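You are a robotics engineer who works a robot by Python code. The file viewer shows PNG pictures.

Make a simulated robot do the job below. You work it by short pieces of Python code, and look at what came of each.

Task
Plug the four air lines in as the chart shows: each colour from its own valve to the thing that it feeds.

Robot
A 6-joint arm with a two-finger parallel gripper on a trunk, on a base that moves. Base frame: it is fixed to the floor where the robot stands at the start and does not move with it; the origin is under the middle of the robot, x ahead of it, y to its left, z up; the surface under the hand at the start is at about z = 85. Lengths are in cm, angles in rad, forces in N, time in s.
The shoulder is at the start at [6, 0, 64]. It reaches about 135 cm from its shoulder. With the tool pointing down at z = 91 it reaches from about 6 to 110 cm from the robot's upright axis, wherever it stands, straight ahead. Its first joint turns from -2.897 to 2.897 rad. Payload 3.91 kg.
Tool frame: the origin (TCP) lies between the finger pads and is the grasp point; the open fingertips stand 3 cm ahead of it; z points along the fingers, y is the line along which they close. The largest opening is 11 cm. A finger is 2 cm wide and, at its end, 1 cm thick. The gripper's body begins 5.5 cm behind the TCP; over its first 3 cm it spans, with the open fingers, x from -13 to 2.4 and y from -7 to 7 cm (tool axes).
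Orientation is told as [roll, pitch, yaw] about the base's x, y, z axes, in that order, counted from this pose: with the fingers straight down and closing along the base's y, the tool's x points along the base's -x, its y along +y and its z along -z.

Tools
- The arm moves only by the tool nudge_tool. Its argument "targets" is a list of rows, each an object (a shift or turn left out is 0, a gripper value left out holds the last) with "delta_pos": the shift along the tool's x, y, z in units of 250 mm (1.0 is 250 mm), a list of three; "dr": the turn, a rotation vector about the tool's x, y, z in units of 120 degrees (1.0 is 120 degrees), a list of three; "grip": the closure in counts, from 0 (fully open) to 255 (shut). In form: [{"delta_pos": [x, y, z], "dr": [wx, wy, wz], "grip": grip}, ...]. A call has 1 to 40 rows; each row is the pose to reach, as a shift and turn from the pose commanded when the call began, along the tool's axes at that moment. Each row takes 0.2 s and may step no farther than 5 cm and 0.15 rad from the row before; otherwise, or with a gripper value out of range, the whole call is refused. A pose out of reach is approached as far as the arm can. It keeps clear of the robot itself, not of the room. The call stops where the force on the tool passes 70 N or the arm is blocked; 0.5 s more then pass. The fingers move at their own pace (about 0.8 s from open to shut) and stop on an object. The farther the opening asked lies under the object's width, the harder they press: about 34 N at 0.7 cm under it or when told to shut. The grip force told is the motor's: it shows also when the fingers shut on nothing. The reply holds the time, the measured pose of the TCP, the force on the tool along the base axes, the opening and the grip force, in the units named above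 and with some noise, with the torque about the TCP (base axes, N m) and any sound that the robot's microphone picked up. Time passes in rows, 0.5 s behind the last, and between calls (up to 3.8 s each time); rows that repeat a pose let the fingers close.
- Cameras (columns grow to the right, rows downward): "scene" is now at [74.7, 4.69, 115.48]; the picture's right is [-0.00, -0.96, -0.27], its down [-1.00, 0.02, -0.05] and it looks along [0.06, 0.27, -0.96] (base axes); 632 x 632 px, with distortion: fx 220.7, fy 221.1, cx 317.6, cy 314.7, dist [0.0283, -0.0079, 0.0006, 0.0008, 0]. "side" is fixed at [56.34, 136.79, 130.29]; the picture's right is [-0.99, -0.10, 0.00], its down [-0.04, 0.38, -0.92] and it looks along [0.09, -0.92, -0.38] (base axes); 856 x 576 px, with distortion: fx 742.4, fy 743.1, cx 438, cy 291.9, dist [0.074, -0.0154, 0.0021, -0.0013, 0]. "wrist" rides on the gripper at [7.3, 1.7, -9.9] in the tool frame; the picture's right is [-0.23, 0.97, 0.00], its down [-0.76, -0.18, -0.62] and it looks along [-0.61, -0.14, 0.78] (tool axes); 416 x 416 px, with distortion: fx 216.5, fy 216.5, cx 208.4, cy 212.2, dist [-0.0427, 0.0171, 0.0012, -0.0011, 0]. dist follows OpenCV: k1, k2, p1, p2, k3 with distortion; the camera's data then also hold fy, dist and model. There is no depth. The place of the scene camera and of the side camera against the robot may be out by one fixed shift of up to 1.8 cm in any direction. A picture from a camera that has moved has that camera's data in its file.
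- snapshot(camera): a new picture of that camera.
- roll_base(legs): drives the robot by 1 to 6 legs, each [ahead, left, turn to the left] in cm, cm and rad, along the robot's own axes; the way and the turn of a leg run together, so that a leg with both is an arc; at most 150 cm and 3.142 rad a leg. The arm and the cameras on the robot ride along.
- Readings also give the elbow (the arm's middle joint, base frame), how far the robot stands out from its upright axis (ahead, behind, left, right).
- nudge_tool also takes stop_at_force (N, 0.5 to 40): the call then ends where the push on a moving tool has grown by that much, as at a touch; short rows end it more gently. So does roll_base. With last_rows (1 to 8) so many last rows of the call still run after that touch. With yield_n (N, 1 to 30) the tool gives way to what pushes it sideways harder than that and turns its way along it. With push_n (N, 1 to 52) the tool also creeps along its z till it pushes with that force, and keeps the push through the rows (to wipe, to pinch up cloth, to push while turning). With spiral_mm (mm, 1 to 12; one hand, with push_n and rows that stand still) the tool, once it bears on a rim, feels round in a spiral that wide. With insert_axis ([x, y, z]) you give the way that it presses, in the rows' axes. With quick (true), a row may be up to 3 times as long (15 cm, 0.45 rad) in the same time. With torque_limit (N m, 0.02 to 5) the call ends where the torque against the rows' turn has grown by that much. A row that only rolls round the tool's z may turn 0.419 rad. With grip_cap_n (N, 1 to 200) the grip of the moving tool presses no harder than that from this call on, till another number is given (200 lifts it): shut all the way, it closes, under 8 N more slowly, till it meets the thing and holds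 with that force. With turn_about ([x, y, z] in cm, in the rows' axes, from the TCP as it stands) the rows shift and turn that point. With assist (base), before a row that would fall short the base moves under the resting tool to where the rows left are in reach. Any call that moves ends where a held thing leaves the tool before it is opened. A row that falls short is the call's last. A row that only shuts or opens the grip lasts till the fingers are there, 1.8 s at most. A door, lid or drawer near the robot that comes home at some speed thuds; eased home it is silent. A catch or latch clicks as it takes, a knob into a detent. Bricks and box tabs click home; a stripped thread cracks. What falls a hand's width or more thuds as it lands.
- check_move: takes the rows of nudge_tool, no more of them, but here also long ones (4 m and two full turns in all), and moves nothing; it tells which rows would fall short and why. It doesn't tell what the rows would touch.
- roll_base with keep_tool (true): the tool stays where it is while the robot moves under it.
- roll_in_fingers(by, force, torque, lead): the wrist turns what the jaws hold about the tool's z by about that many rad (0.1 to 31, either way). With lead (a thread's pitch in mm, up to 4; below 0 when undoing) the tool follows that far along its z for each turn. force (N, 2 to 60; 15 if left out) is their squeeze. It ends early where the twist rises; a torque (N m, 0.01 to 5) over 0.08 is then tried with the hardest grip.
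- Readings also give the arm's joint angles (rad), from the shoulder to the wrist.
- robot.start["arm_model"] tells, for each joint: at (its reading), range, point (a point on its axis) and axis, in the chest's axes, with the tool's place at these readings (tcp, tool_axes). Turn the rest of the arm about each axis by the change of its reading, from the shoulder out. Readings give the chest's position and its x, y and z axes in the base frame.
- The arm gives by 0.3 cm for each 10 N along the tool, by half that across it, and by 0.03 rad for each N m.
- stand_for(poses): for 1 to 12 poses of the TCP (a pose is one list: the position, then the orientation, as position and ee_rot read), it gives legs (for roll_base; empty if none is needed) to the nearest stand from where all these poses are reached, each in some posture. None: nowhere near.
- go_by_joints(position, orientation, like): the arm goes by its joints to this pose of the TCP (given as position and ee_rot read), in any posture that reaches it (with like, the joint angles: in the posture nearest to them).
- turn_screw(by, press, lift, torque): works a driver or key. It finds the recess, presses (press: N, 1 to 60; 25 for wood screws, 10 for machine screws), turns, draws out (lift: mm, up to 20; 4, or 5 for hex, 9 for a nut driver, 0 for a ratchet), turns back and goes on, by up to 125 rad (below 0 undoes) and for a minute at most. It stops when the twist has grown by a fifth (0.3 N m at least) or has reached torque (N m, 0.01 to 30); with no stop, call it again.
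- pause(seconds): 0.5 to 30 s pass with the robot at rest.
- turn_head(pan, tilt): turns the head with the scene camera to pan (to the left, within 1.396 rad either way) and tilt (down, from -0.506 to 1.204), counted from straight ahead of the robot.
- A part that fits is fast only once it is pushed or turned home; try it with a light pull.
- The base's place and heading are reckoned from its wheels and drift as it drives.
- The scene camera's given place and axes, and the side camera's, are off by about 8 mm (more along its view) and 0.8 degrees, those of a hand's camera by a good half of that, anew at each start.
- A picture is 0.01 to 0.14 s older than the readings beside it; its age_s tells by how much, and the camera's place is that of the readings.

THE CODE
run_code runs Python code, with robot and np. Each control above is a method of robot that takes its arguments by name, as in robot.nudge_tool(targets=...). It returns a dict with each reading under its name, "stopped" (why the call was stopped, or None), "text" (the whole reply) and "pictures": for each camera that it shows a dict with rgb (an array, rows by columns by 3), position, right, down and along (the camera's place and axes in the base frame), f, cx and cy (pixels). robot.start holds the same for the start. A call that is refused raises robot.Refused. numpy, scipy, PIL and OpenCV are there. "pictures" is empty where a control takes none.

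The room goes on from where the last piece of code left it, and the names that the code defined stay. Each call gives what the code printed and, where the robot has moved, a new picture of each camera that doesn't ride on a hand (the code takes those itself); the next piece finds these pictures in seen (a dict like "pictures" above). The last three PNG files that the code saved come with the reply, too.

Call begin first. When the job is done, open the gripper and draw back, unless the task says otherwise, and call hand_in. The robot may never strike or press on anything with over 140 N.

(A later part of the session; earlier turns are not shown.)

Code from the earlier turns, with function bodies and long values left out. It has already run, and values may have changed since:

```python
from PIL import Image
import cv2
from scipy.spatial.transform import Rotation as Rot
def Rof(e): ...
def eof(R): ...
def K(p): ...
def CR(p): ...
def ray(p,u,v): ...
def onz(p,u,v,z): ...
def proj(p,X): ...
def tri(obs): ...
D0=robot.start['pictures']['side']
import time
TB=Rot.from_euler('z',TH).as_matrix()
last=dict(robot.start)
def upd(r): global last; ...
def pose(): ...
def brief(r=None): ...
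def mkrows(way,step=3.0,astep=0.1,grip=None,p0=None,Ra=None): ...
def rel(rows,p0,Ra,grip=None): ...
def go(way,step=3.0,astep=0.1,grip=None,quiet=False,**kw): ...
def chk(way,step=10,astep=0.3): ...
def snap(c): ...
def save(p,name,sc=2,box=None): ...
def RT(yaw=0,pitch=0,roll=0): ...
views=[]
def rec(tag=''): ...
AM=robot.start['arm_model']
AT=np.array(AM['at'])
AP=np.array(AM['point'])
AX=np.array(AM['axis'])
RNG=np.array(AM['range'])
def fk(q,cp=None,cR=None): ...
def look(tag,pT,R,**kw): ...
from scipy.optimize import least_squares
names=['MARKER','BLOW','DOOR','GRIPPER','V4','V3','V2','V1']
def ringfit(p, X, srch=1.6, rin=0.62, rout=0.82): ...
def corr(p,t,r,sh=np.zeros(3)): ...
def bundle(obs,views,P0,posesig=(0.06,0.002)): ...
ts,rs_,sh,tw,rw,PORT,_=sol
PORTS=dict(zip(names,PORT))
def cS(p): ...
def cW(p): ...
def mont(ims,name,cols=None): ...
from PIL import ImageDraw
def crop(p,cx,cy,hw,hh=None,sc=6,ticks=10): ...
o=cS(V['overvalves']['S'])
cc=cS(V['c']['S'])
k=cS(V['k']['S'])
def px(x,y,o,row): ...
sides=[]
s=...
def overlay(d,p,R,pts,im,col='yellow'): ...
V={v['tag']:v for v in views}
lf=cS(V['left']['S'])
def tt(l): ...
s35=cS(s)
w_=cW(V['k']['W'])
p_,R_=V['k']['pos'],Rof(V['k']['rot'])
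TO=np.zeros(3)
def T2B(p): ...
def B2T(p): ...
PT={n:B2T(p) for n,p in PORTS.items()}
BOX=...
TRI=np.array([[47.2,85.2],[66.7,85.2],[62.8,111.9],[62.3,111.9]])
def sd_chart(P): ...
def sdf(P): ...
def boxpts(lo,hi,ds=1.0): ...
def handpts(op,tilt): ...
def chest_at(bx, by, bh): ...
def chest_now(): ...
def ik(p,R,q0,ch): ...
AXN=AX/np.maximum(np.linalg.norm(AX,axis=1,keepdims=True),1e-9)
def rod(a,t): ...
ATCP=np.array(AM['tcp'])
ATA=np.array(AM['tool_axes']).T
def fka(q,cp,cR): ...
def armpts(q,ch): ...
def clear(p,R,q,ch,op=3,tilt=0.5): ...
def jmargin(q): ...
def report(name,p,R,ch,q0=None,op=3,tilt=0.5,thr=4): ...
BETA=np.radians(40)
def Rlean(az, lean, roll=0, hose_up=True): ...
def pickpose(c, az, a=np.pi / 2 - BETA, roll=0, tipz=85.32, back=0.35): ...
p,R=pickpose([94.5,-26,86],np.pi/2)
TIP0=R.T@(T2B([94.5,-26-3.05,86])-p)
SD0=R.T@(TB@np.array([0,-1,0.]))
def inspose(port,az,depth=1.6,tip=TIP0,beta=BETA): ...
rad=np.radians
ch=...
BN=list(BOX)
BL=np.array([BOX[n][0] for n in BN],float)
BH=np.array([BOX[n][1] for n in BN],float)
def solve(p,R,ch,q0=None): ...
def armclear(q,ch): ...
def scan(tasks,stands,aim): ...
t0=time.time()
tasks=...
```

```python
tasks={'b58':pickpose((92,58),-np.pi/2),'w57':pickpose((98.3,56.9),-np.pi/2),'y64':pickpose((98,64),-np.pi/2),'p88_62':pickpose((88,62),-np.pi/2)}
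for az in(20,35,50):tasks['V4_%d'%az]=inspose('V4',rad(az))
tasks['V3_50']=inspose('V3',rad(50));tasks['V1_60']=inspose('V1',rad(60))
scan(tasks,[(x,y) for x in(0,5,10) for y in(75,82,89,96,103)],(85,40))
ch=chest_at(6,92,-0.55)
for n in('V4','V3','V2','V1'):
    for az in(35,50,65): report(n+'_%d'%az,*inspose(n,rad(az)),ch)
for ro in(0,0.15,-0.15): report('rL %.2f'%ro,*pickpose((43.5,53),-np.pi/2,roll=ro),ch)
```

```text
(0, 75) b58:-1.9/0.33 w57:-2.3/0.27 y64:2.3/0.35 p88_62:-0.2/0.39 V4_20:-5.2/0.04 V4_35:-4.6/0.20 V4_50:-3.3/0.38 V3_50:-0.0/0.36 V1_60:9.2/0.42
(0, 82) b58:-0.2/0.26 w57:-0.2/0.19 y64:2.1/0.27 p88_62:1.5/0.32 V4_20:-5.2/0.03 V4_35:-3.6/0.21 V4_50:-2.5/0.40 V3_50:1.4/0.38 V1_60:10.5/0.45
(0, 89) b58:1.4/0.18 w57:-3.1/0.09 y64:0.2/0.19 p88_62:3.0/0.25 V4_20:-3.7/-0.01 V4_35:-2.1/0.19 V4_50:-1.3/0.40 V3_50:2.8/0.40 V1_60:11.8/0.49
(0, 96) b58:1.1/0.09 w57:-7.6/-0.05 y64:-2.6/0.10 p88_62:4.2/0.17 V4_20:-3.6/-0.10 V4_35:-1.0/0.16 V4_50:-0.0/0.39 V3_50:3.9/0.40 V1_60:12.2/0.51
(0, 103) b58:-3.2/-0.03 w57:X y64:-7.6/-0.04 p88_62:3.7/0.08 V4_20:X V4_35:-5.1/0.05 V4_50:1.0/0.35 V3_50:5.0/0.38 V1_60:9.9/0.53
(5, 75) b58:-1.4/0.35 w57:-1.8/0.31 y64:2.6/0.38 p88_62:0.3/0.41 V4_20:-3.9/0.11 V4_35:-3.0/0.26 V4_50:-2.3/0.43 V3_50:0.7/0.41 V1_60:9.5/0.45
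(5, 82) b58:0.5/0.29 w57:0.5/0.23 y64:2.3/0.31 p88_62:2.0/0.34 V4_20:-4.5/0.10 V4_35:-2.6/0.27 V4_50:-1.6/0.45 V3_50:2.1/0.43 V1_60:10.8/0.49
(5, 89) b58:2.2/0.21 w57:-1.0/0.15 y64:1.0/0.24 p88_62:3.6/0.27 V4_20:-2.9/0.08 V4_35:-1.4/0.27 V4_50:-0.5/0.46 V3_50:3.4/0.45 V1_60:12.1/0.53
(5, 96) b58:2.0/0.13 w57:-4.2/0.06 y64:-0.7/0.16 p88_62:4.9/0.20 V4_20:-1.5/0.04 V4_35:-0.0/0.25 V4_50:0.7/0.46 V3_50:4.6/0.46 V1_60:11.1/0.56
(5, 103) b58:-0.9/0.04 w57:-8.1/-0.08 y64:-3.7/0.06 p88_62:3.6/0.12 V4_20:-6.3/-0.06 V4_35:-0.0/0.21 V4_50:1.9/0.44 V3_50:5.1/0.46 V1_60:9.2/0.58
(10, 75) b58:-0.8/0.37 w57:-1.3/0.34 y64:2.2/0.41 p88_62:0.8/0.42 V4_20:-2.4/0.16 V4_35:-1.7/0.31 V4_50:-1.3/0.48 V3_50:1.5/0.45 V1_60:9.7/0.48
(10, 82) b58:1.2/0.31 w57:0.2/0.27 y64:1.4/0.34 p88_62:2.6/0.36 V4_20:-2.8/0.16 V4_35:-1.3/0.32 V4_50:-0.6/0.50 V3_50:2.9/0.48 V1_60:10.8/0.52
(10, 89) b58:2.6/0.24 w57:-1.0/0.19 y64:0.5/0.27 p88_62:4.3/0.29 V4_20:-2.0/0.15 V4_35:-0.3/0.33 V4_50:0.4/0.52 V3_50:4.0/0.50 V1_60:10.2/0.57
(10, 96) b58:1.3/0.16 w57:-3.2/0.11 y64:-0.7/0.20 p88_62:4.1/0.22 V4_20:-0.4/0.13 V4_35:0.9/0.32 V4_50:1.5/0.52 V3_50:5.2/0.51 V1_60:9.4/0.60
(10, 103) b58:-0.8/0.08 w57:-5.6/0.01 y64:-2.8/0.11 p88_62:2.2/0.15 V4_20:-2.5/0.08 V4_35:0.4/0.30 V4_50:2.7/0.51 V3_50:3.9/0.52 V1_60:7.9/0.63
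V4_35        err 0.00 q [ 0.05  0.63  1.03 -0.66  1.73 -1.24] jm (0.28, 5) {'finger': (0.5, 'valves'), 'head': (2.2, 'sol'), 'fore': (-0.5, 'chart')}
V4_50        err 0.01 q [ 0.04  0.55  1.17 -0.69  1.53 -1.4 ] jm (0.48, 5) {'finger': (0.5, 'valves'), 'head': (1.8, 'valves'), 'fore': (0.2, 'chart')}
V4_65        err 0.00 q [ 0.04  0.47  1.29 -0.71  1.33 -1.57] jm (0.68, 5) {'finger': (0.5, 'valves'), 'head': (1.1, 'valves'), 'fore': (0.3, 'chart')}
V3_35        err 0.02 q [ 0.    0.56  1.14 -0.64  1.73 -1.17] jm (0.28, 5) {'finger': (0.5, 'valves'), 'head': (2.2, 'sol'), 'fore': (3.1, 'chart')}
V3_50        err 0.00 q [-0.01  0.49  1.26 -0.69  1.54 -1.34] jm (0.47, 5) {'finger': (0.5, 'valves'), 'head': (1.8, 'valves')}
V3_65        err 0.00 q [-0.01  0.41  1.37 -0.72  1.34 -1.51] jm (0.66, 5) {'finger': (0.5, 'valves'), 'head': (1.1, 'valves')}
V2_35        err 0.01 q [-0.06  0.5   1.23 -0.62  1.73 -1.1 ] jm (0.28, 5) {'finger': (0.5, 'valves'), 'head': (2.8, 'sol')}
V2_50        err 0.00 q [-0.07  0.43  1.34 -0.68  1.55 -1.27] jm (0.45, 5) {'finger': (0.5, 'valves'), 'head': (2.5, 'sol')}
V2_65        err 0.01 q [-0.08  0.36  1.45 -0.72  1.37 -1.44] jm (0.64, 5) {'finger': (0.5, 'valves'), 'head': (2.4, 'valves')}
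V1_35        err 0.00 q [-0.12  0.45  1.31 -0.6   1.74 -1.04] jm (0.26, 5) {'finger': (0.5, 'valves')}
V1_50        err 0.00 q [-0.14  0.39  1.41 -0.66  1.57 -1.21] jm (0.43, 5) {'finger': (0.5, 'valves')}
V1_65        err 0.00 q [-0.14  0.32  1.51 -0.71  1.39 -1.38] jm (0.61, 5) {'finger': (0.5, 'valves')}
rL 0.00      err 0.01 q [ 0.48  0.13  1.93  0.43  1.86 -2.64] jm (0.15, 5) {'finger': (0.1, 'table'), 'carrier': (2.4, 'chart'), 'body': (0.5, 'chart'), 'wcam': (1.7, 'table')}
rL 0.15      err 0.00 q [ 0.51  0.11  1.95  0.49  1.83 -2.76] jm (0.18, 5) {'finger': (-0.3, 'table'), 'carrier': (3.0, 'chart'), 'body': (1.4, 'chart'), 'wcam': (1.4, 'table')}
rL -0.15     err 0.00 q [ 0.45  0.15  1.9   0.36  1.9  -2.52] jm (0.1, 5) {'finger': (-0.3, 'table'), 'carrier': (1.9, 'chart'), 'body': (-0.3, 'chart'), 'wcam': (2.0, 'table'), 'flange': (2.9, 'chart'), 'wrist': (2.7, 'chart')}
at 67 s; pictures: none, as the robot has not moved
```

```python
tasks={}
for az in(45,55,65,80):tasks['V4_%d'%az]=inspose('V4',rad(az))
tasks['p86_64']=pickpose((86,64),-np.pi/2)
scan(tasks,[(x,y) for x in(10,13,16) for y in(100,105,110,115)],(85,40))
tasks={}
for az in(-30,-50,-70,-90):tasks['V4_%d'%az]=inspose('V4',rad(az))
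scan(tasks,[(10,-45),(15,-55),(25,-63),(35,-67),(45,-68),(55,-68)],(80,10))
def vpose(c,az,z=88.45):
    return pickpose(c,az,a=0.0,back=1.0,tipz=85.35)
tasks={'bL':vpose((94.5,52),-np.pi/2),'wL':vpose((98.3,56.9),-np.pi/2),'yL':vpose((101.7,65.3),-np.pi/2),
 'bL25':pickpose((94.5,52),-np.pi/2,a=rad(25)),'wL40':pickpose((98.3,56.9),-np.pi/2,a=rad(40))}
scan(tasks,[(5,75),(5,82),(8,86),(10,92)],(85,40))
```

```text
(10, 100) V4_45:2.2/0.45 V4_55:2.4/0.59 V4_65:2.1/0.73 V4_80:1.0/0.93 p86_64:4.4/0.21
(10, 105) V4_45:1.6/0.43 V4_55:3.1/0.58 V4_65:2.8/0.72 V4_80:1.5/0.93 p86_64:2.4/0.15
(10, 110) V4_45:-0.4/0.40 V4_55:0.4/0.56 V4_65:1.8/0.71 V4_80:2.0/0.92 p86_64:0.2/0.10
(10, 115) V4_45:-3.9/0.35 V4_55:-1.9/0.52 V4_65:-0.4/0.68 V4_80:2.4/0.90 p86_64:-1.5/0.04
(13, 100) V4_45:2.1/0.48 V4_55:2.9/0.62 V4_65:2.6/0.76 V4_80:1.4/0.96 p86_64:3.2/0.22
(13, 105) V4_45:1.0/0.47 V4_55:1.8/0.62 V4_65:3.0/0.76 V4_80:1.9/0.96 p86_64:1.3/0.16
(13, 110) V4_45:-1.2/0.45 V4_55:-0.4/0.60 V4_65:1.2/0.75 V4_80:2.4/0.95 p86_64:-0.2/0.11
(13, 115) V4_45:-3.6/0.41 V4_55:-3.1/0.57 V4_65:-1.1/0.72 V4_80:1.9/0.94 p86_64:-2.1/0.05
(16, 100) V4_45:1.1/0.52 V4_55:2.2/0.65 V4_65:3.1/0.79 V4_80:1.7/0.99 p86_64:2.1/0.22
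(16, 105) V4_45:-0.2/0.51 V4_55:0.6/0.65 V4_65:1.8/0.79 V4_80:2.3/0.99 p86_64:0.2/0.17
(16, 110) V4_45:-2.5/0.49 V4_55:-1.4/0.64 V4_65:0.2/0.78 V4_80:2.5/0.99 p86_64:-1.2/0.12
(16, 115) V4_45:-4.9/0.46 V4_55:-3.7/0.62 V4_65:-1.5/0.76 V4_80:1.1/0.95 p86_64:-2.3/0.06
(10, -45) V4_-30:-1.3/0.24 V4_-50:-0.3/0.52 V4_-70:-0.7/0.79 V4_-90:-2.6/0.99
(15, -55) V4_-30:-3.6/0.26 V4_-50:0.1/0.56 V4_-70:1.5/0.84 V4_-90:-1.0/0.85
(25, -63) V4_-30:-2.6/0.35 V4_-50:1.3/0.64 V4_-70:3.8/0.93 V4_-90:1.0/0.69
(35, -67) V4_-30:0.9/0.45 V4_-50:4.7/0.74 V4_-70:5.8/0.97 V4_-90:2.6/0.55
(45, -68) V4_-30:3.7/0.56 V4_-50:6.9/0.84 V4_-70:7.6/0.89 V4_-90:3.9/0.42
(55, -68) V4_-30:5.5/0.66 V4_-50:8.2/0.93 V4_-70:9.1/0.80 V4_-90:5.2/0.26
(5, 75) bL:6.8/0.62 wL:4.2/0.59 yL:-1.9/0.56 bL25:0.7/0.46 wL40:0.2/0.37
(5, 82) bL:6.3/0.60 wL:4.2/0.57 yL:-1.8/0.54 bL25:2.7/0.40 wL40:1.5/0.30
(8, 86) bL:4.9/0.61 wL:3.4/0.59 yL:-1.9/0.57 bL25:3.3/0.40 wL40:0.6/0.29
(10, 92) bL:3.5/0.61 wL:2.1/0.59 yL:-1.9/0.58 bL25:1.6/0.36 wL40:-0.8/0.24
at 67 s; pictures: none, as the robot has not moved
```

```python
def tiltnow(): return last['head pan, tilt'][1]
def pathcheck(way,op=None,ch=None,q0=None,p0=None,R0_=None,verbose=True):
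    ch=ch or chest_now();q=np.array(last['joint angles'] if q0 is None else q0,float)
    op=last['opening'] if op is None else op
    rows=mkrows(way,1.5,0.06,p0=p0,Ra=R0_);worst={};jm=(9,0,0);em=0
    for i,(p,R) in enumerate(rows):
        q,e=ik(p,R,q,ch);em=max(em,e)
        m=jmargin(q)
        if m[0]<jm[0]:jm=(m[0],m[1],i)
        for n,(d,b) in clear(p,R,q,ch,op,tiltnow()).items():
            if n not in worst or d<worst[n][0]:worst[n]=(d,b,i)
    if verbose: print(f'path {len(rows)} rows, ikerr {em:.2f}, jm {jm}, qend',q[[0,1,3,4,5,6]],{k:v for k,v in worst.items() if v[0]<4})
    return worst,jm,em,q
def sgo(way,minc=1.0,fing=1.0,op=None,**kw):
    worst,jm,em,q=pathcheck(way,op)
    bad=[(n,v) for n,v in worst.items() if v[0]<(fing if n=='finger' else minc)]
    if bad or jm[0]<0.02 or em>0.3: raise RuntimeError(f'unsafe {bad} {jm} {em}')
    return go(way,**kw)
def settle(t=0.5,show=True):
    upd(robot.pause(seconds=t))
    if show:brief()
sgo([(T2B([55,64,116]),RT(0,0)),(T2B([30,55,122]),RT(0.3,0))])
upd(robot.turn_head(pan=0.6,tilt=0.0));s=snap('scene');save(s,'s.png',1.5)
s=cS(s)
im=Image.fromarray(s['rgb']).resize((1264,1264));dr=ImageDraw.Draw(im)
for c in([11,103],[0,50]):
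    uv=proj(s,T2B([[c[0]+30.5*np.cos(a),c[1]+30.5*np.sin(a),0] for a in np.linspace(0,6.29,40)]))*2
    dr.line([tuple(a) for a in uv],fill='red',width=2)
im.save('s.png')
```

```text
path 25 rows, ikerr 0.02, jm (0.11, 5, 5), qend [-1.36  0.08  1.2   0.    1.86  0.86] {}
t 70.3 posT [ 29.73  55.29 121.97] rot [-0.003, 0.0, 0.494] F [0.2, -0.1, 0.5] M [0.0, -0.01, -0.02] open 11.01 gf 0.1 stop None
    ["joints allow a turn about the tool's z of: [1.745, -3.491]"]
at 72 s; pictures: scene, side, s.png
```

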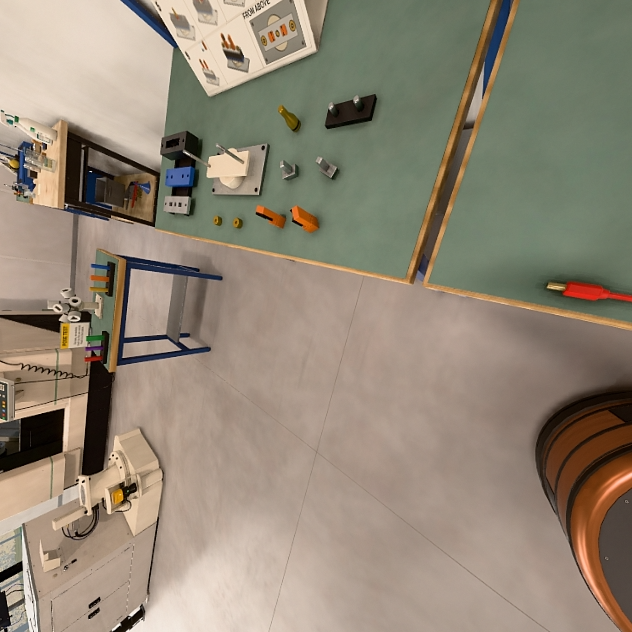

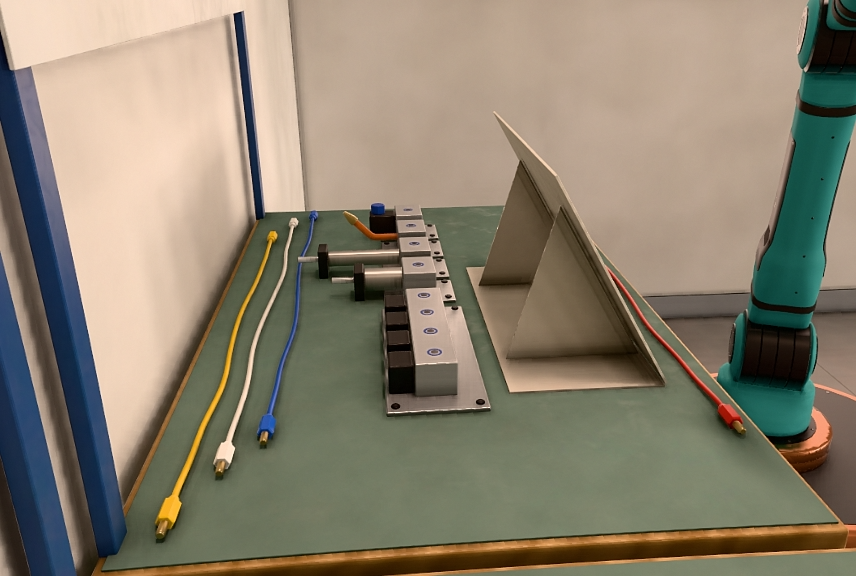

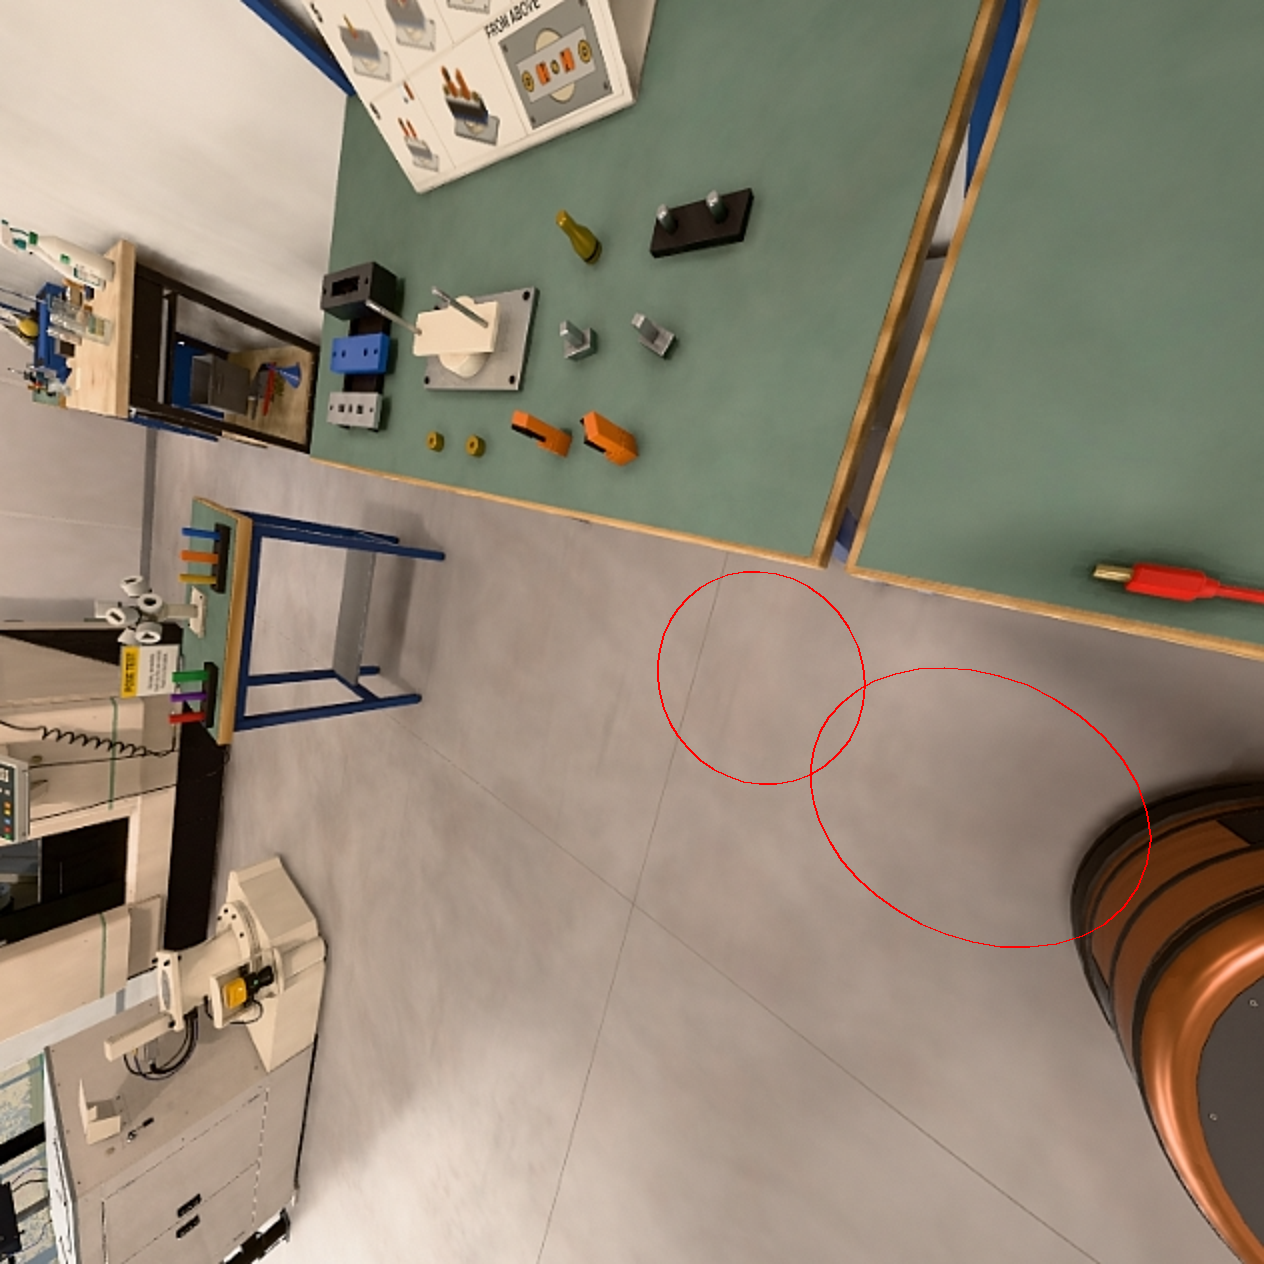

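```python
upd(robot.turn_head(pan=0,tilt=0.0))
sgo([([36,15,124],Rof([0,0,0]))])
def baseT():
    x,y,h=last['robot x, y, heading'];p=B2T([x,y,0]);return p[0],p[1],h-np.arctan2(TB[1,0],TB[0,0])
def drive(w,u,h=None,**kw):
    # straight move without turning, then turn
    x,y,hh=last['robot x, y, heading'];d=T2B([w,u,0])[:2]-[x,y]
    c,s_=np.cos(hh),np.sin(hh);legs=[[float(c*d[0]+s_*d[1]),float(-s_*d[0]+c*d[1]),0.0]]
    if h is not None and abs(h-baseT()[2])>0.02: legs.append([0.0,0.0,float(h-baseT()[2])])
    r=upd(robot.roll_base(legs=legs,**kw));brief();print('base',np.array(baseT()));return r
drive(3,90,-0.55)
drive(9,90)
```

```text
path 33 rows, ikerr 0.00, jm (0.08, 5, 32), qend [-0.45 -0.35  1.57  0.    1.92  0.46] {}
t 77.2 posT [ 38.33   7.62 123.74] rot [0.002, 0.004, -0.001] F [-0.2, 0.2, 0.4] M [-0.02, 0.0, 0.0] open 11.01 gf 0.0 stop None
    ["joints allow a turn about the tool's z of: [2.094, -2.967]"]
t 83.0 posT [ 41.64  83.57 123.78] rot [0.006, -0.002, -0.36] F [-0.4, -1.0, 0.1] M [0.03, -0.01, 0.02] open 11.01 gf 0.1 stop None
base [ 2.71 89.61 -0.55]
t 84.2 posT [ 47.86  83.94 123.82] rot [0.005, -0.002, -0.36] F [-0.8, 0.6, 0.9] M [0.02, 0.01, 0.01] open 11.01 gf 0.0 stop None
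base [ 8.94 90.09 -0.55]
at 84 s; pictures: scene, side
```

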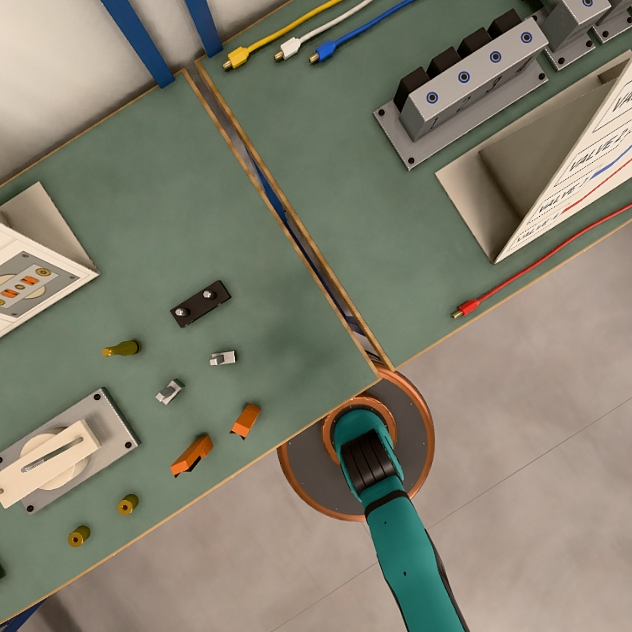

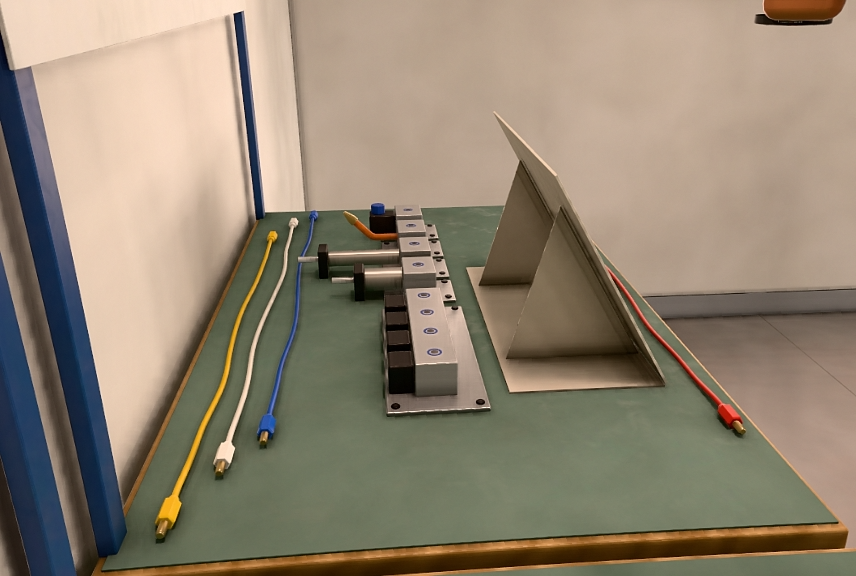

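```python
def RT(yaw=0,pitch=0,roll=0): return TB@Rof([roll,pitch,yaw])
def look(tag,pT,R,via=None,**kw):
    sgo((via or [])+[(T2B(pT),R)],quiet=True,**kw); settle(); return rec(tag)
L1=[]
L1.append(look('l1',[66,58,110],RT(-0.5,0),via=[(T2B([55,68,120]),RT(-0.5))]))
L1.append(look('l2',[78,54,106],RT(-1.4,0)))
L1.append(look('l3',[76,50,106],RT(0.0,0)))
upd(robot.turn_head(pan=0,tilt=0.5));settle();L1.append(rec('l3t'))
L1.append(look('l4',[78,56,104],Rlean(rad(70),rad(30))))
for v in L1:
    for c,f in(('S',cS),('W',cW)):
        out=[]
        for n in names:
            r=ringfit(f(v[c]),T2B(PT[n]))
            if r is not None and r[1]>0.7: out.append((n,round(float(r[1]),2),np.round(B2T(r[2])-PT[n],2)[:2].tolist()))
        print(v['tag'],c,out)
save(L1[-1]['S'],'s.png',1.5)
```

```text
path 24 rows, ikerr 0.02, jm (0.1, 5, 0), qend [-0.04  0.01  1.52  0.    1.62 -0.01] {}
t 88.1 posT [ 66.06  58.05 109.81] rot [0.002, -0.003, -0.302] F [-0.5, 0.0, 0.4] M [0.01, 0.02, 0.04] open 11.01 gf 0.0 stop None
    ['mean force: [-0.23, -0.26, 0.26]']
path 16 rows, ikerr 0.01, jm (0.4, 5, 0), qend [-0.08  0.21  1.34 -0.    1.59  0.92] {}
t 91.1 posT [ 77.84  53.95 106.1 ] rot [-0.005, 0.002, -1.202] F [0.1, 0.8, 0.9] M [-0.04, 0.0, 0.04] open 11.01 gf 0.0 stop None
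    ['mean force: [0.61, -0.31, -0.29]']
path 24 rows, ikerr 0.00, jm (0.42, 5, 0), qend [-0.02  0.21  1.34  0.    1.59 -0.54] {}
t 94.8 posT [ 76.1   50.13 105.95] rot [-0.006, 0.001, 0.194] F [0.1, 0.1, 0.1] M [0.0, 0.02, -0.02] open 11.01 gf 0.1 stop None
    ['mean force: [-0.04, -0.06, -0.48]']
t 96.6 posT [ 76.1   50.13 105.95] rot [-0.006, 0.001, 0.194] F [-0.1, -0.8, 0.4] M [0.0, 0.0, -0.03] open 11.01 gf 0.0 stop None
    ['mean force: [0.04, -0.01, -0.46]']
path 22 rows, ikerr 0.01, jm (0.38, 5, 6), qend [-0.25  0.18  1.47 -0.52  1.52 -1.49] {}
t 100.6 posT [ 77.94  56.01 104.13] rot [-0.003, 0.522, 1.416] F [-0.8, -0.2, 0.0] M [0.02, -0.03, -0.01] open 11.01 gf 0.1 stop None
    ['mean force: [0.24, 0.09, 0.02]']
l1 S [('V4', 0.94, [0.03, -0.4]), ('V3', 0.94, [0.0, -0.38]), ('V2', 0.93, [-0.02, -0.38]), ('V1', 0.91, [-0.05, -0.4])]
l1 W [('V3', 0.71, [0.1, -0.49]), ('V2', 0.8, [0.08, -0.5]), ('V1', 0.84, [0.04, -0.51])]
l2 S [('V4', 0.95, [0.02, -0.37]), ('V3', 0.93, [-0.01, -0.36]), ('V2', 0.88, [-0.04, -0.36]), ('V1', 0.95, [-0.07, -0.38])]
l2 W [('V3', 0.8, [-0.06, -0.28]), ('V2', 0.86, [-0.08, -0.28]), ('V1', 0.84, [-0.11, -0.31])]
l3 S [('V4', 0.95, [-0.0, -0.38]), ('V3', 0.94, [-0.03, -0.37]), ('V2', 0.93, [-0.04, -0.37]), ('V1', 0.94, [-0.07, -0.4])]
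l3 W [('V4', 0.9, [0.05, -0.28]), ('V3', 0.92, [0.04, -0.3]), ('V2', 0.93, [0.01, -0.33]), ('V1', 0.94, [-0.01, -0.37])]
l3t S [('V4', 0.95, [0.09, -0.37]), ('V3', 0.95, [0.06, -0.36]), ('V2', 0.94, [0.03, -0.37]), ('V1', 0.94, [-0.0, -0.39])]
l3t W [('V4', 0.9, [0.05, -0.28]), ('V3', 0.92, [0.04, -0.3]), ('V2', 0.93, [0.01, -0.33]), ('V1', 0.94, [-0.01, -0.37])]
l4 S [('V3', 0.8, [0.04, -0.1]), ('V2', 0.89, [0.01, -0.13]), ('V1', 0.95, [-0.02, -0.21])]
l4 W [('V2', 0.9, [0.08, -0.18]), ('V1', 0.87, [0.05, -0.23])]
at 101 s; pictures: scene, side, s.png
```

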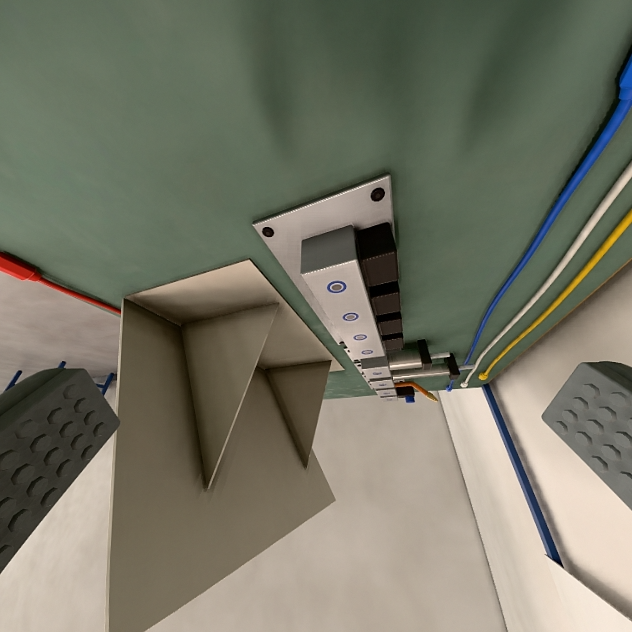

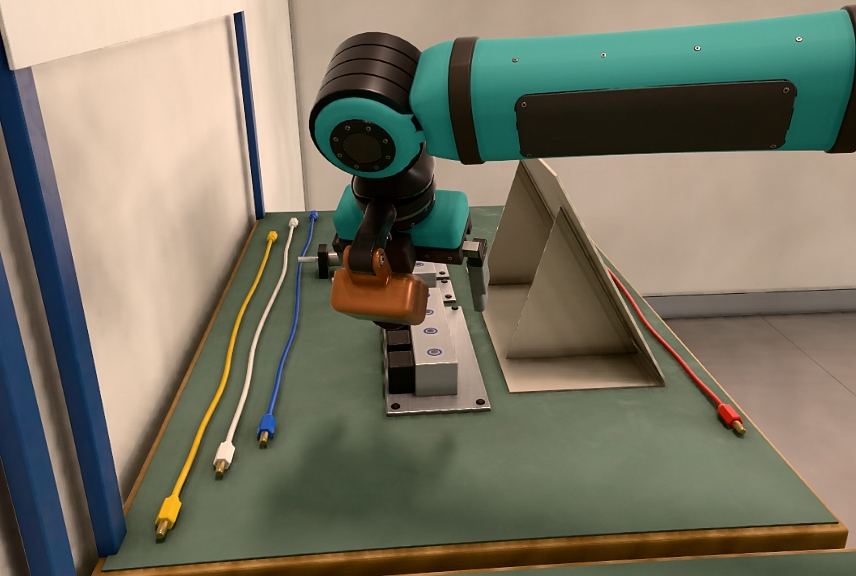

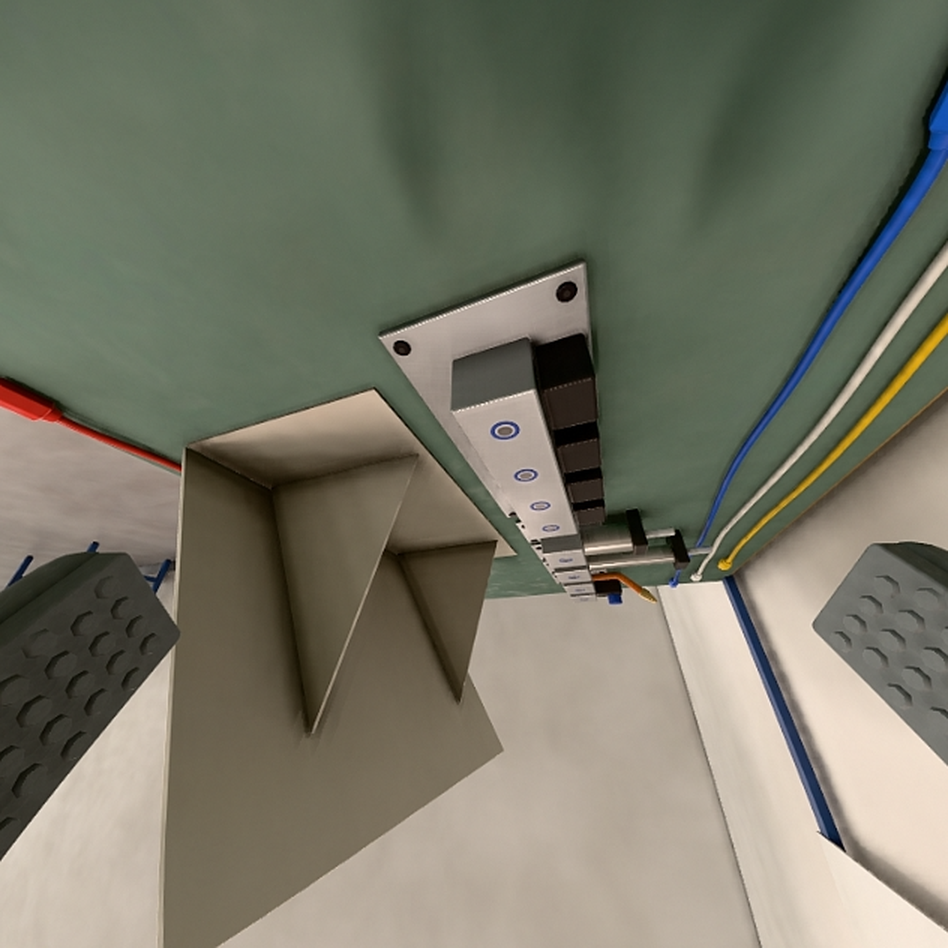

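```python
def detect(v,thr=0.75):
    out=[]
    for c,f in(('S',cS),('W',cW)):
        for k_,n in enumerate(names):
            r=ringfit(f(v[c]),T2B(PT[n]))
            if r is not None and r[1]>thr: out.append((c,k_,r[0]))
    return out
for v in views:
    v['stand']=1 if any(v is x for x in L1) else 0
    v['obs']=detect(v)
def bundle2(vs):
    nv=len(vs);ns=1+max(v['stand'] for v in vs)
    def unpack(x): return x[:3],x[3:6],x[6:9],x[9:12],x[12:15],x[15:23],x[23],x[24:24+3*ns].reshape(ns,3),x[24+3*ns:].reshape(nv,6)
    def res(x):
        ts,rs,sh,tw,rw,U,Z,ST,E=unpack(x);out=[]
        for vi,v in enumerate(vs):
            st=ST[v['stand']];P=np.stack([np.full(8,75.5),U,np.full(8,Z)],1)@Rot.from_euler('z',st[2]).as_matrix().T+[st[0],st[1],0]
            Re=Rot.from_rotvec(E[vi,3:]).as_matrix();o=v['pos']
            for c in'SW':
                ob=[a for a in v['obs'] if a[0]==c]
                if not ob:continue
                p=corr(v[c],ts,rs,sh) if c=='S' else corr(v[c],tw,rw)
                p['position']=o+Re@(p['position']-o)+E[vi,:3]
                for a in('right','down','along'):p[a]=Re@p[a]
                out.append(((proj(p,P[[a[1] for a in ob]])-np.array([a[2] for a in ob]))/0.25).ravel())
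        n=sum(len(a) for a in out)
        out+= [ts/0.8,rs/0.014,sh/1.0,tw/0.45,rw/0.008,(E[:,:3]/0.04).ravel(),(E[:,3:]/0.0015).ravel(),[(U[4]-27.2)*100]]
        res.n=n
        return np.concatenate(out)
    x0=np.concatenate([ts,rs_,sh,tw,rw,[PT[n][1] for n in names],[90.2],np.tile([0,0,0.196],ns),np.zeros(6*nv)])
    s=least_squares(res,x0,loss='soft_l1',x_scale='jac')
    sd=np.sqrt(np.diag(np.linalg.inv(s.jac.T@s.jac)))
    return unpack(s.x),unpack(sd),s.fun[:res.n]*0.25
sol,sd,rr=bundle2(views)
np.set_printoptions(precision=4)
for n,a,b in zip(['ts','rs','sh','tw','rw','U','Z','ST'],sol,sd):print(n,a,b)
print(rr.std());np.set_printoptions(precision=2)
```

```text
ts [ 0.0291 -0.3025  0.2658] [0.0221 0.0267 0.0423]
rs [-0.0065  0.0121  0.0109] [0.0011 0.0007 0.0008]
sh [-0.4827 -0.6023  0.3291] [0.0144 0.0132 0.0607]
tw [-0.2269 -0.0859  0.0992] [0.0429 0.0726 0.0698]
rw [-0.0056 -0.0021  0.0055] [0.0016 0.0012 0.001 ]
U [-15.119   -5.1085   4.8914  14.9093  27.2     32.9961  38.7912  44.5911] [0.0355 0.0303 0.0283 0.0277 0.01   0.0177 0.0216 0.0267]
Z 90.07178324516589 0.07993062515479538
ST [[-0.0809  0.1559  0.1955]
 [ 0.2062 -0.4769  0.1999]] [[0.0263 0.0691 0.0008]
 [0.0806 0.0935 0.0013]]
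0.18743399814577358
at 101 s; pictures: none, as the robot has not moved
```

```python
ts,rs_,sh,tw,rw,U,ZP,ST,_=sol
PT={n:np.array([75.5,U[i],90.09]) for i,n in enumerate(names)}
def setframe(st):
    global TB,TO
    TB=Rot.from_euler('z',st[2]).as_matrix();TO=np.array([st[0],st[1],0.])
setframe(ST[1]);FR=np.array(ST[1])
def localize(vs,rot=True):
    global FR
    for v in vs: v['obs']=detect(v)
    def res(x):
        P=np.array([PT[n] for n in names])@Rot.from_euler('z',x[2]).as_matrix().T+[x[0],x[1],0];out=[]
        for v in vs:
            for c,f in(('S',cS),('W',cW)):
                ob=[a for a in v['obs'] if a[0]==c]
                if ob: out.append(((proj(f(v[c]),P[[a[1] for a in ob]])-np.array([a[2] for a in ob]))/0.3).ravel())
        return np.concatenate(out+[[(x[2]-FR[2])/0.01]])
    old=T2B(PT['V4']);s=least_squares(res,FR,loss='soft_l1');FR=s.x;setframe(FR)
    print('localize n',len(s.fun)//2,'rms px',round(float(s.fun.std()*0.3),2),'V4 moved',T2B(PT['V4'])-old,'theta',round(FR[2],4))
ZA=85.88
def top(p,c,h=5,z=None,ppc=60,grid=1,hv=None):
    # rectified top view: picture up = +w, picture left = +u
    z=ZA if z is None else z;hv=hv or h
    n=int(2*h*ppc);m=int(2*hv*ppc)
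    uu=c[1]+h-(np.arange(n)+.5)/ppc;ww=c[0]+hv-(np.arange(m)+.5)/ppc
    gu,gw=np.meshgrid(uu,ww);Q=T2B(np.stack([gw,gu,np.full_like(gw,z)],-1).reshape(-1,3))
    cam=(Q-p['position'])@CR(p);zc=np.maximum(cam[:,2],1e-3);x,y=cam[:,0]/zc,cam[:,1]/zc;r2=x*x+y*y;k1,k2,p1,p2,_=p['dist']
    f_=1+k1*r2+k2*r2*r2
    mx=(x*f_+2*p1*x*y+p2*(r2+2*x*x))*p['f']+p['cx'];my=(y*f_+p1*(r2+2*y*y)+2*p2*x*y)*p['fy']+p['cy']
    mx[r2>4.2]=-99
    a=cv2.remap(p['rgb'],mx.reshape(m,n).astype(np.float32),my.reshape(m,n).astype(np.float32),cv2.INTER_CUBIC)
    im=Image.fromarray(a);d=ImageDraw.Draw(im,'RGBA')
    for u in np.arange(np.ceil((c[1]-h)/grid)*grid,c[1]+h,grid): X=(c[1]+h-u)*ppc;d.line([X,0,X,m],fill=(0,255,255,60));d.text((X+2,2),'%g'%u,fill='cyan')
    for w in np.arange(np.ceil((c[0]-hv)/grid)*grid,c[0]+hv,grid): Y=(c[0]+hv-w)*ppc;d.line([0,Y,n,Y],fill=(0,255,255,60));d.text((2,Y+2),'%g'%w,fill='cyan')
    im.info['t']=(c,h,hv,ppc);im.info['a']=a;im.info['g']=(gw,gu)
    return im
def colmask(a,col):
    a=a.astype(float);R,G,B=a[...,0],a[...,1],a[...,2]
    if col=='red': return (R>1.9*G)&(R>60)
    if col=='blue': return (B>1.4*R)&(B>1.15*G)&(B>50)
    if col=='yellow': return (R>G)&(G>2.2*B)&(G>0.6*R)&(R>90)
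    if col=='white': return (R>G*0.99)&(B>0.72*R)&(R>110)
def fitplug(im,col,c0,az0):
    # az: direction of the hose from the plug
    a=im.info['a'];gw,gu=im.info['g'];af=a.astype(float)
    M=(colmask(a,col)|((af[...,0]>1.03*af[...,1])&(af[...,0]>1.3*af[...,2])&(af[...,0]>70)))[::3,::3].astype(float);gw=gw[::3,::3];gu=gu[::3,::3]
    def model(x,s):
        d=np.array([np.cos(x[2]),np.sin(x[2])]);t=(gw-x[0])*d[0]+(gu-x[1])*d[1];l=np.abs(-(gw-x[0])*d[1]+(gu-x[1])*d[0])
        sd_=np.minimum.reduce([np.maximum(np.abs(t)-1.47,l-0.88),np.maximum(np.abs(t+2.2)-0.85,l-0.4),np.maximum(np.abs(t-1.7)-0.4,l-0.52),np.maximum(np.abs(t-3)-1.5,l-0.31)])
        return 1/(1+np.exp(np.clip(sd_/s,-30,30))),(l<1.4)&(t>-3.6)&(t<3.2)
    x=np.array([c0[0],c0[1],az0],float)
    for s in(0.3,0.15,0.06,0.06):
        W=model(x,s)[1];x=least_squares(lambda x:(model(x,s)[0]-M)[W],x).x
    c,h,hv,ppc=im.info['t'];d=ImageDraw.Draw(im);dv=np.array([np.cos(x[2]),np.sin(x[2])]);nv=np.array([-dv[1],dv[0]])
    pl=[(-3.05,.4),(-1.47,.4),(-1.47,.88),(1.47,.88),(1.47,.6),(2.1,.45)];pl=pl+[(t,-l) for t,l in pl[::-1]];pl.append(pl[0])
    d.line([((c[1]+h-q[1])*ppc,(c[0]+hv-q[0])*ppc) for q in[x[:2]+t*dv+l*nv for t,l in pl]],fill='magenta')
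    return x
def camover(cT,zc,R):
    # TCP so that the scene camera (present head pose) sits above cT at height zc
    p,Rn=pose();off=Rn.T@(cS(snap('scene'))['position']-p)
    return T2B([cT[0],cT[1],zc])-R@off
upd(robot.turn_head(pan=0,tilt=0.2))
Rv=Rlean(-np.pi/2,0,0,False)
print(eof(Rv),Rv)
pathcheck([(T2B([70,62,106]),RT(0.5)),(T2B([50,62,104]),Rv),(T2B([43.5,53,100]),Rv)],op=4)
```

```text
[0.   0.   1.77] [[ 0.2  -0.98  0.  ]
 [-0.98 -0.2   0.  ]
 [ 0.    0.   -1.  ]]
path 41 rows, ikerr 0.02, jm (0.43, 5, 5), qend [ 0.31 -0.25  1.94  0.    1.45 -2.44] {}
at 102 s; pictures: scene, side
```

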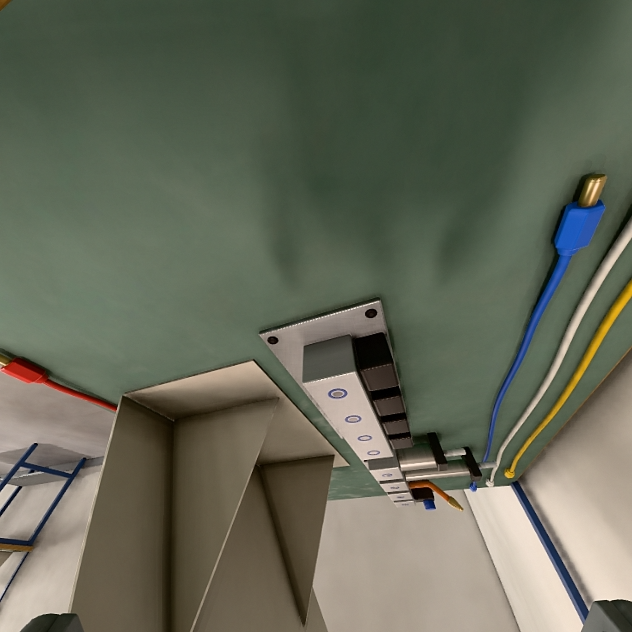

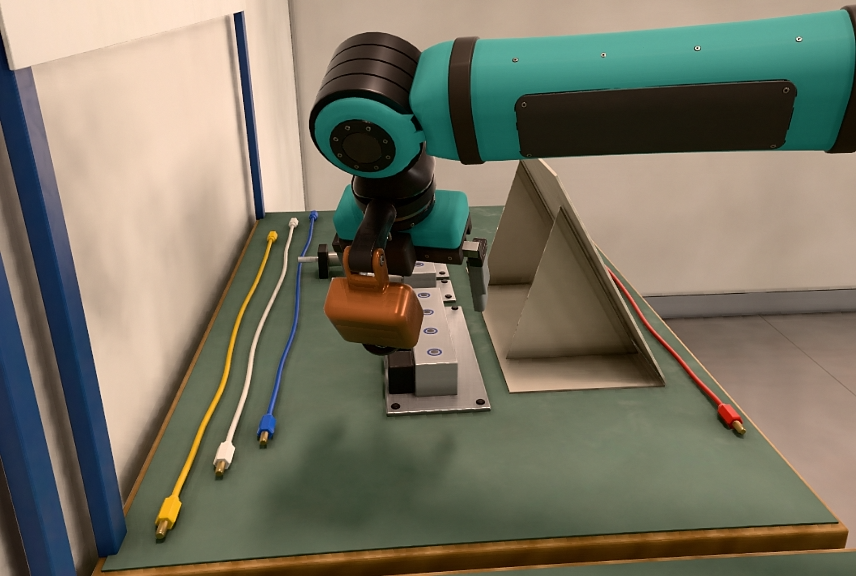

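```python
def G(op): return int(round(255*(1-op/11.0)))
upd(robot.turn_head(pan=0,tilt=0.5))
sgo([(T2B([70,62,106]),RT(0.5)),(T2B([56,62,100]),Rv),(T2B([56,62,89.5]),Rv)],grip=G(3.6))
def touch(dz=2.5,f=2.0,step=0.15,**kw):
    p,R=pose();r=go([(p-[0,0,dz],R)],step=step,stop_at_force=f,**kw);return r
touch();settle(1.0)
print(last['text'])
```

```text
path 40 rows, ikerr 0.02, jm (0.43, 5, 5), qend [-0.01 -0.16  2.06  0.    1.24 -2.12] {'finger': (1.3, 'table', 39)}
t 108.2 posT [55.97 62.14 89.46] rot [0.004, -0.004, 1.772] F [0.9, 0.2, 0.9] M [-0.02, -0.02, -0.02] open 3.61 gf 0.0 stop None
    ["joints allow a turn about the tool's z of: [5.061, -0.873]"]
t 111.2 posT [56.03 61.96 87.99] rot [0.002, -0.004, 1.772] F [1.1, 0.0, 1.3] M [-0.05, -0.03, -0.04] open 3.62 gf 0.0 stop stopped in row 12: the force on the tool changed by as much as was asked; the commanded pose now lies on the row's line, as far along as the tool got
    ["joints allow a turn about the tool's z of: [5.061, -0.873]", "stopped in row 12: the force on the tool changed by as much as was asked; the commanded pose now lies on the row's line, as far along as the tool got"]
t 112.2 posT [56.02 62.01 87.99] rot [0.002, -0.004, 1.772] F [-0.2, -0.9, 0.8] M [0.02, -0.02, -0.01] open 3.61 gf 0.4 stop None
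    ['mean force: [-0.04, -0.14, 0.21]']
t: 112.2
position: [42.8, 71.42, 87.99]
ee_rot: [0.002, -0.004, 1.772]
ft_force: [-0.2, -0.9, 0.8]
mean force: [-0.04, -0.14, 0.21]
ft_torque: [0.02, -0.02, -0.01]
opening: 3.61
grasp_force: 0.4
joint angles: [-0.007, -0.15, 0.0, 2.075, 0.002, 1.22, -2.124]
elbow: [-6.99, 89.84, 122.96]
robot x, y, heading: [-8.87, 90.1, -0.358]
stands out: [60.8, 30.5, 30.5, 30.5]
chest position: [-2.78, 87.99, 63.9]
chest axes: [[0.9363, -0.3512, -0.0022], [0.3512, 0.9363, 0.0], [0.0021, -0.0008, 1.0]]
head pan, tilt: [0.0, 0.499]
at 112 s; pictures: scene, side
```

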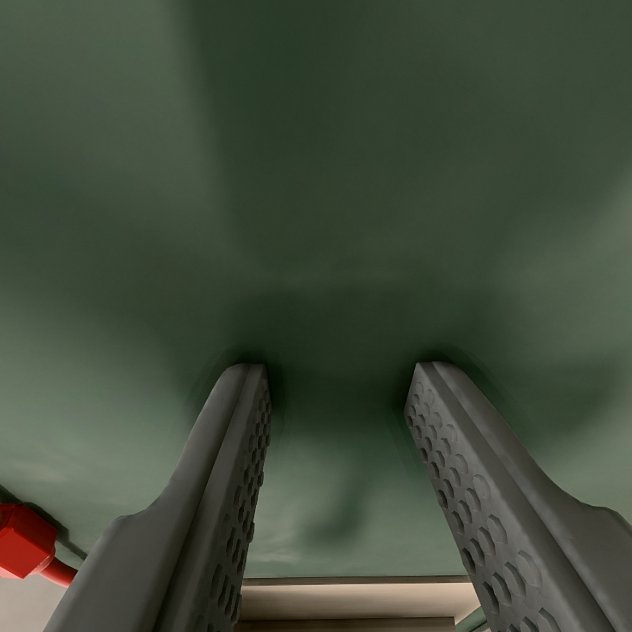

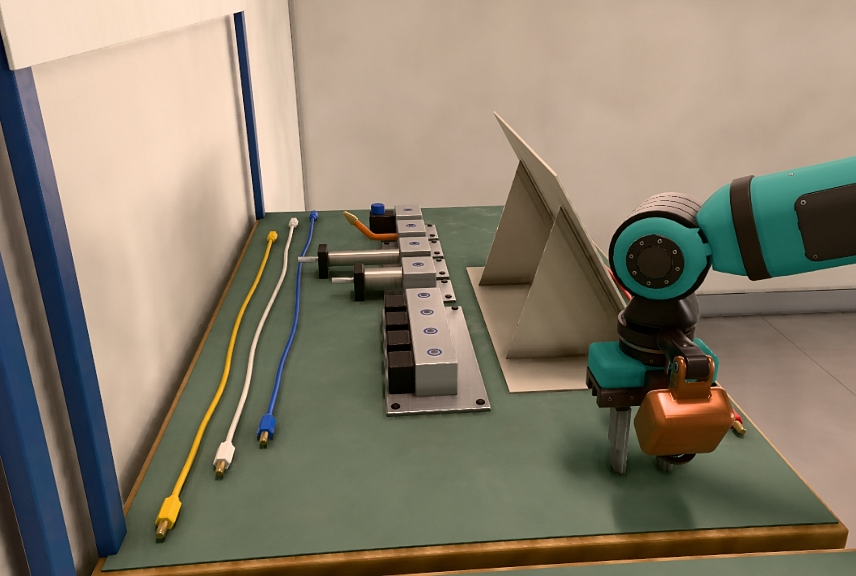

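```python
ZA=85.8
for n in('table','table2'): BOX[n][1][2]=85.0
BN=list(BOX);BL=np.array([BOX[n][0] for n in BN],float);BH=np.array([BOX[n][1] for n in BN],float)
go([(T2B([56,62,94]),Rv)],quiet=True)
sgo([(T2B([43.5,53,94]),Rv)],op=3.6);settle()
v=rec('redL')
im=top(cS(v['S']),[43.5,52.5],5,hv=3);x=fitplug(im,'red',[43.5,53],-np.pi/2);print(x)
im2=top(cW(v['W']),[43.5,52.5],5,hv=3);x2=fitplug(im2,'red',[43.5,53],-np.pi/2);print(x2)
mont([im,im2],'m.png',1)
```

```text
path 11 rows, ikerr 0.02, jm (0.53, 3, 7), qend [ 0.31 -0.23  2.04 -0.    1.34 -2.44] {}
t 115.0 posT [43.62 52.92 94.09] rot [0.002, -0.004, 1.772] F [0.5, 0.0, -0.8] M [0.03, -0.01, -0.03] open 3.61 gf 0.1 stop None
    ["joints allow a turn about the tool's z of: [5.411, -0.524]"]
t 115.5 posT [43.64 52.94 94.1 ] rot [0.003, -0.002, 1.772] F [0.0, -0.2, 0.6] M [-0.01, -0.07, -0.04] open 3.61 gf 0.0 stop None
    ['mean force: [0.17, -0.03, 0.01]']
[43.54 54.67 -1.57]
[43.55 54.76 -1.57]
at 116 s; pictures: scene, side, m.png
```

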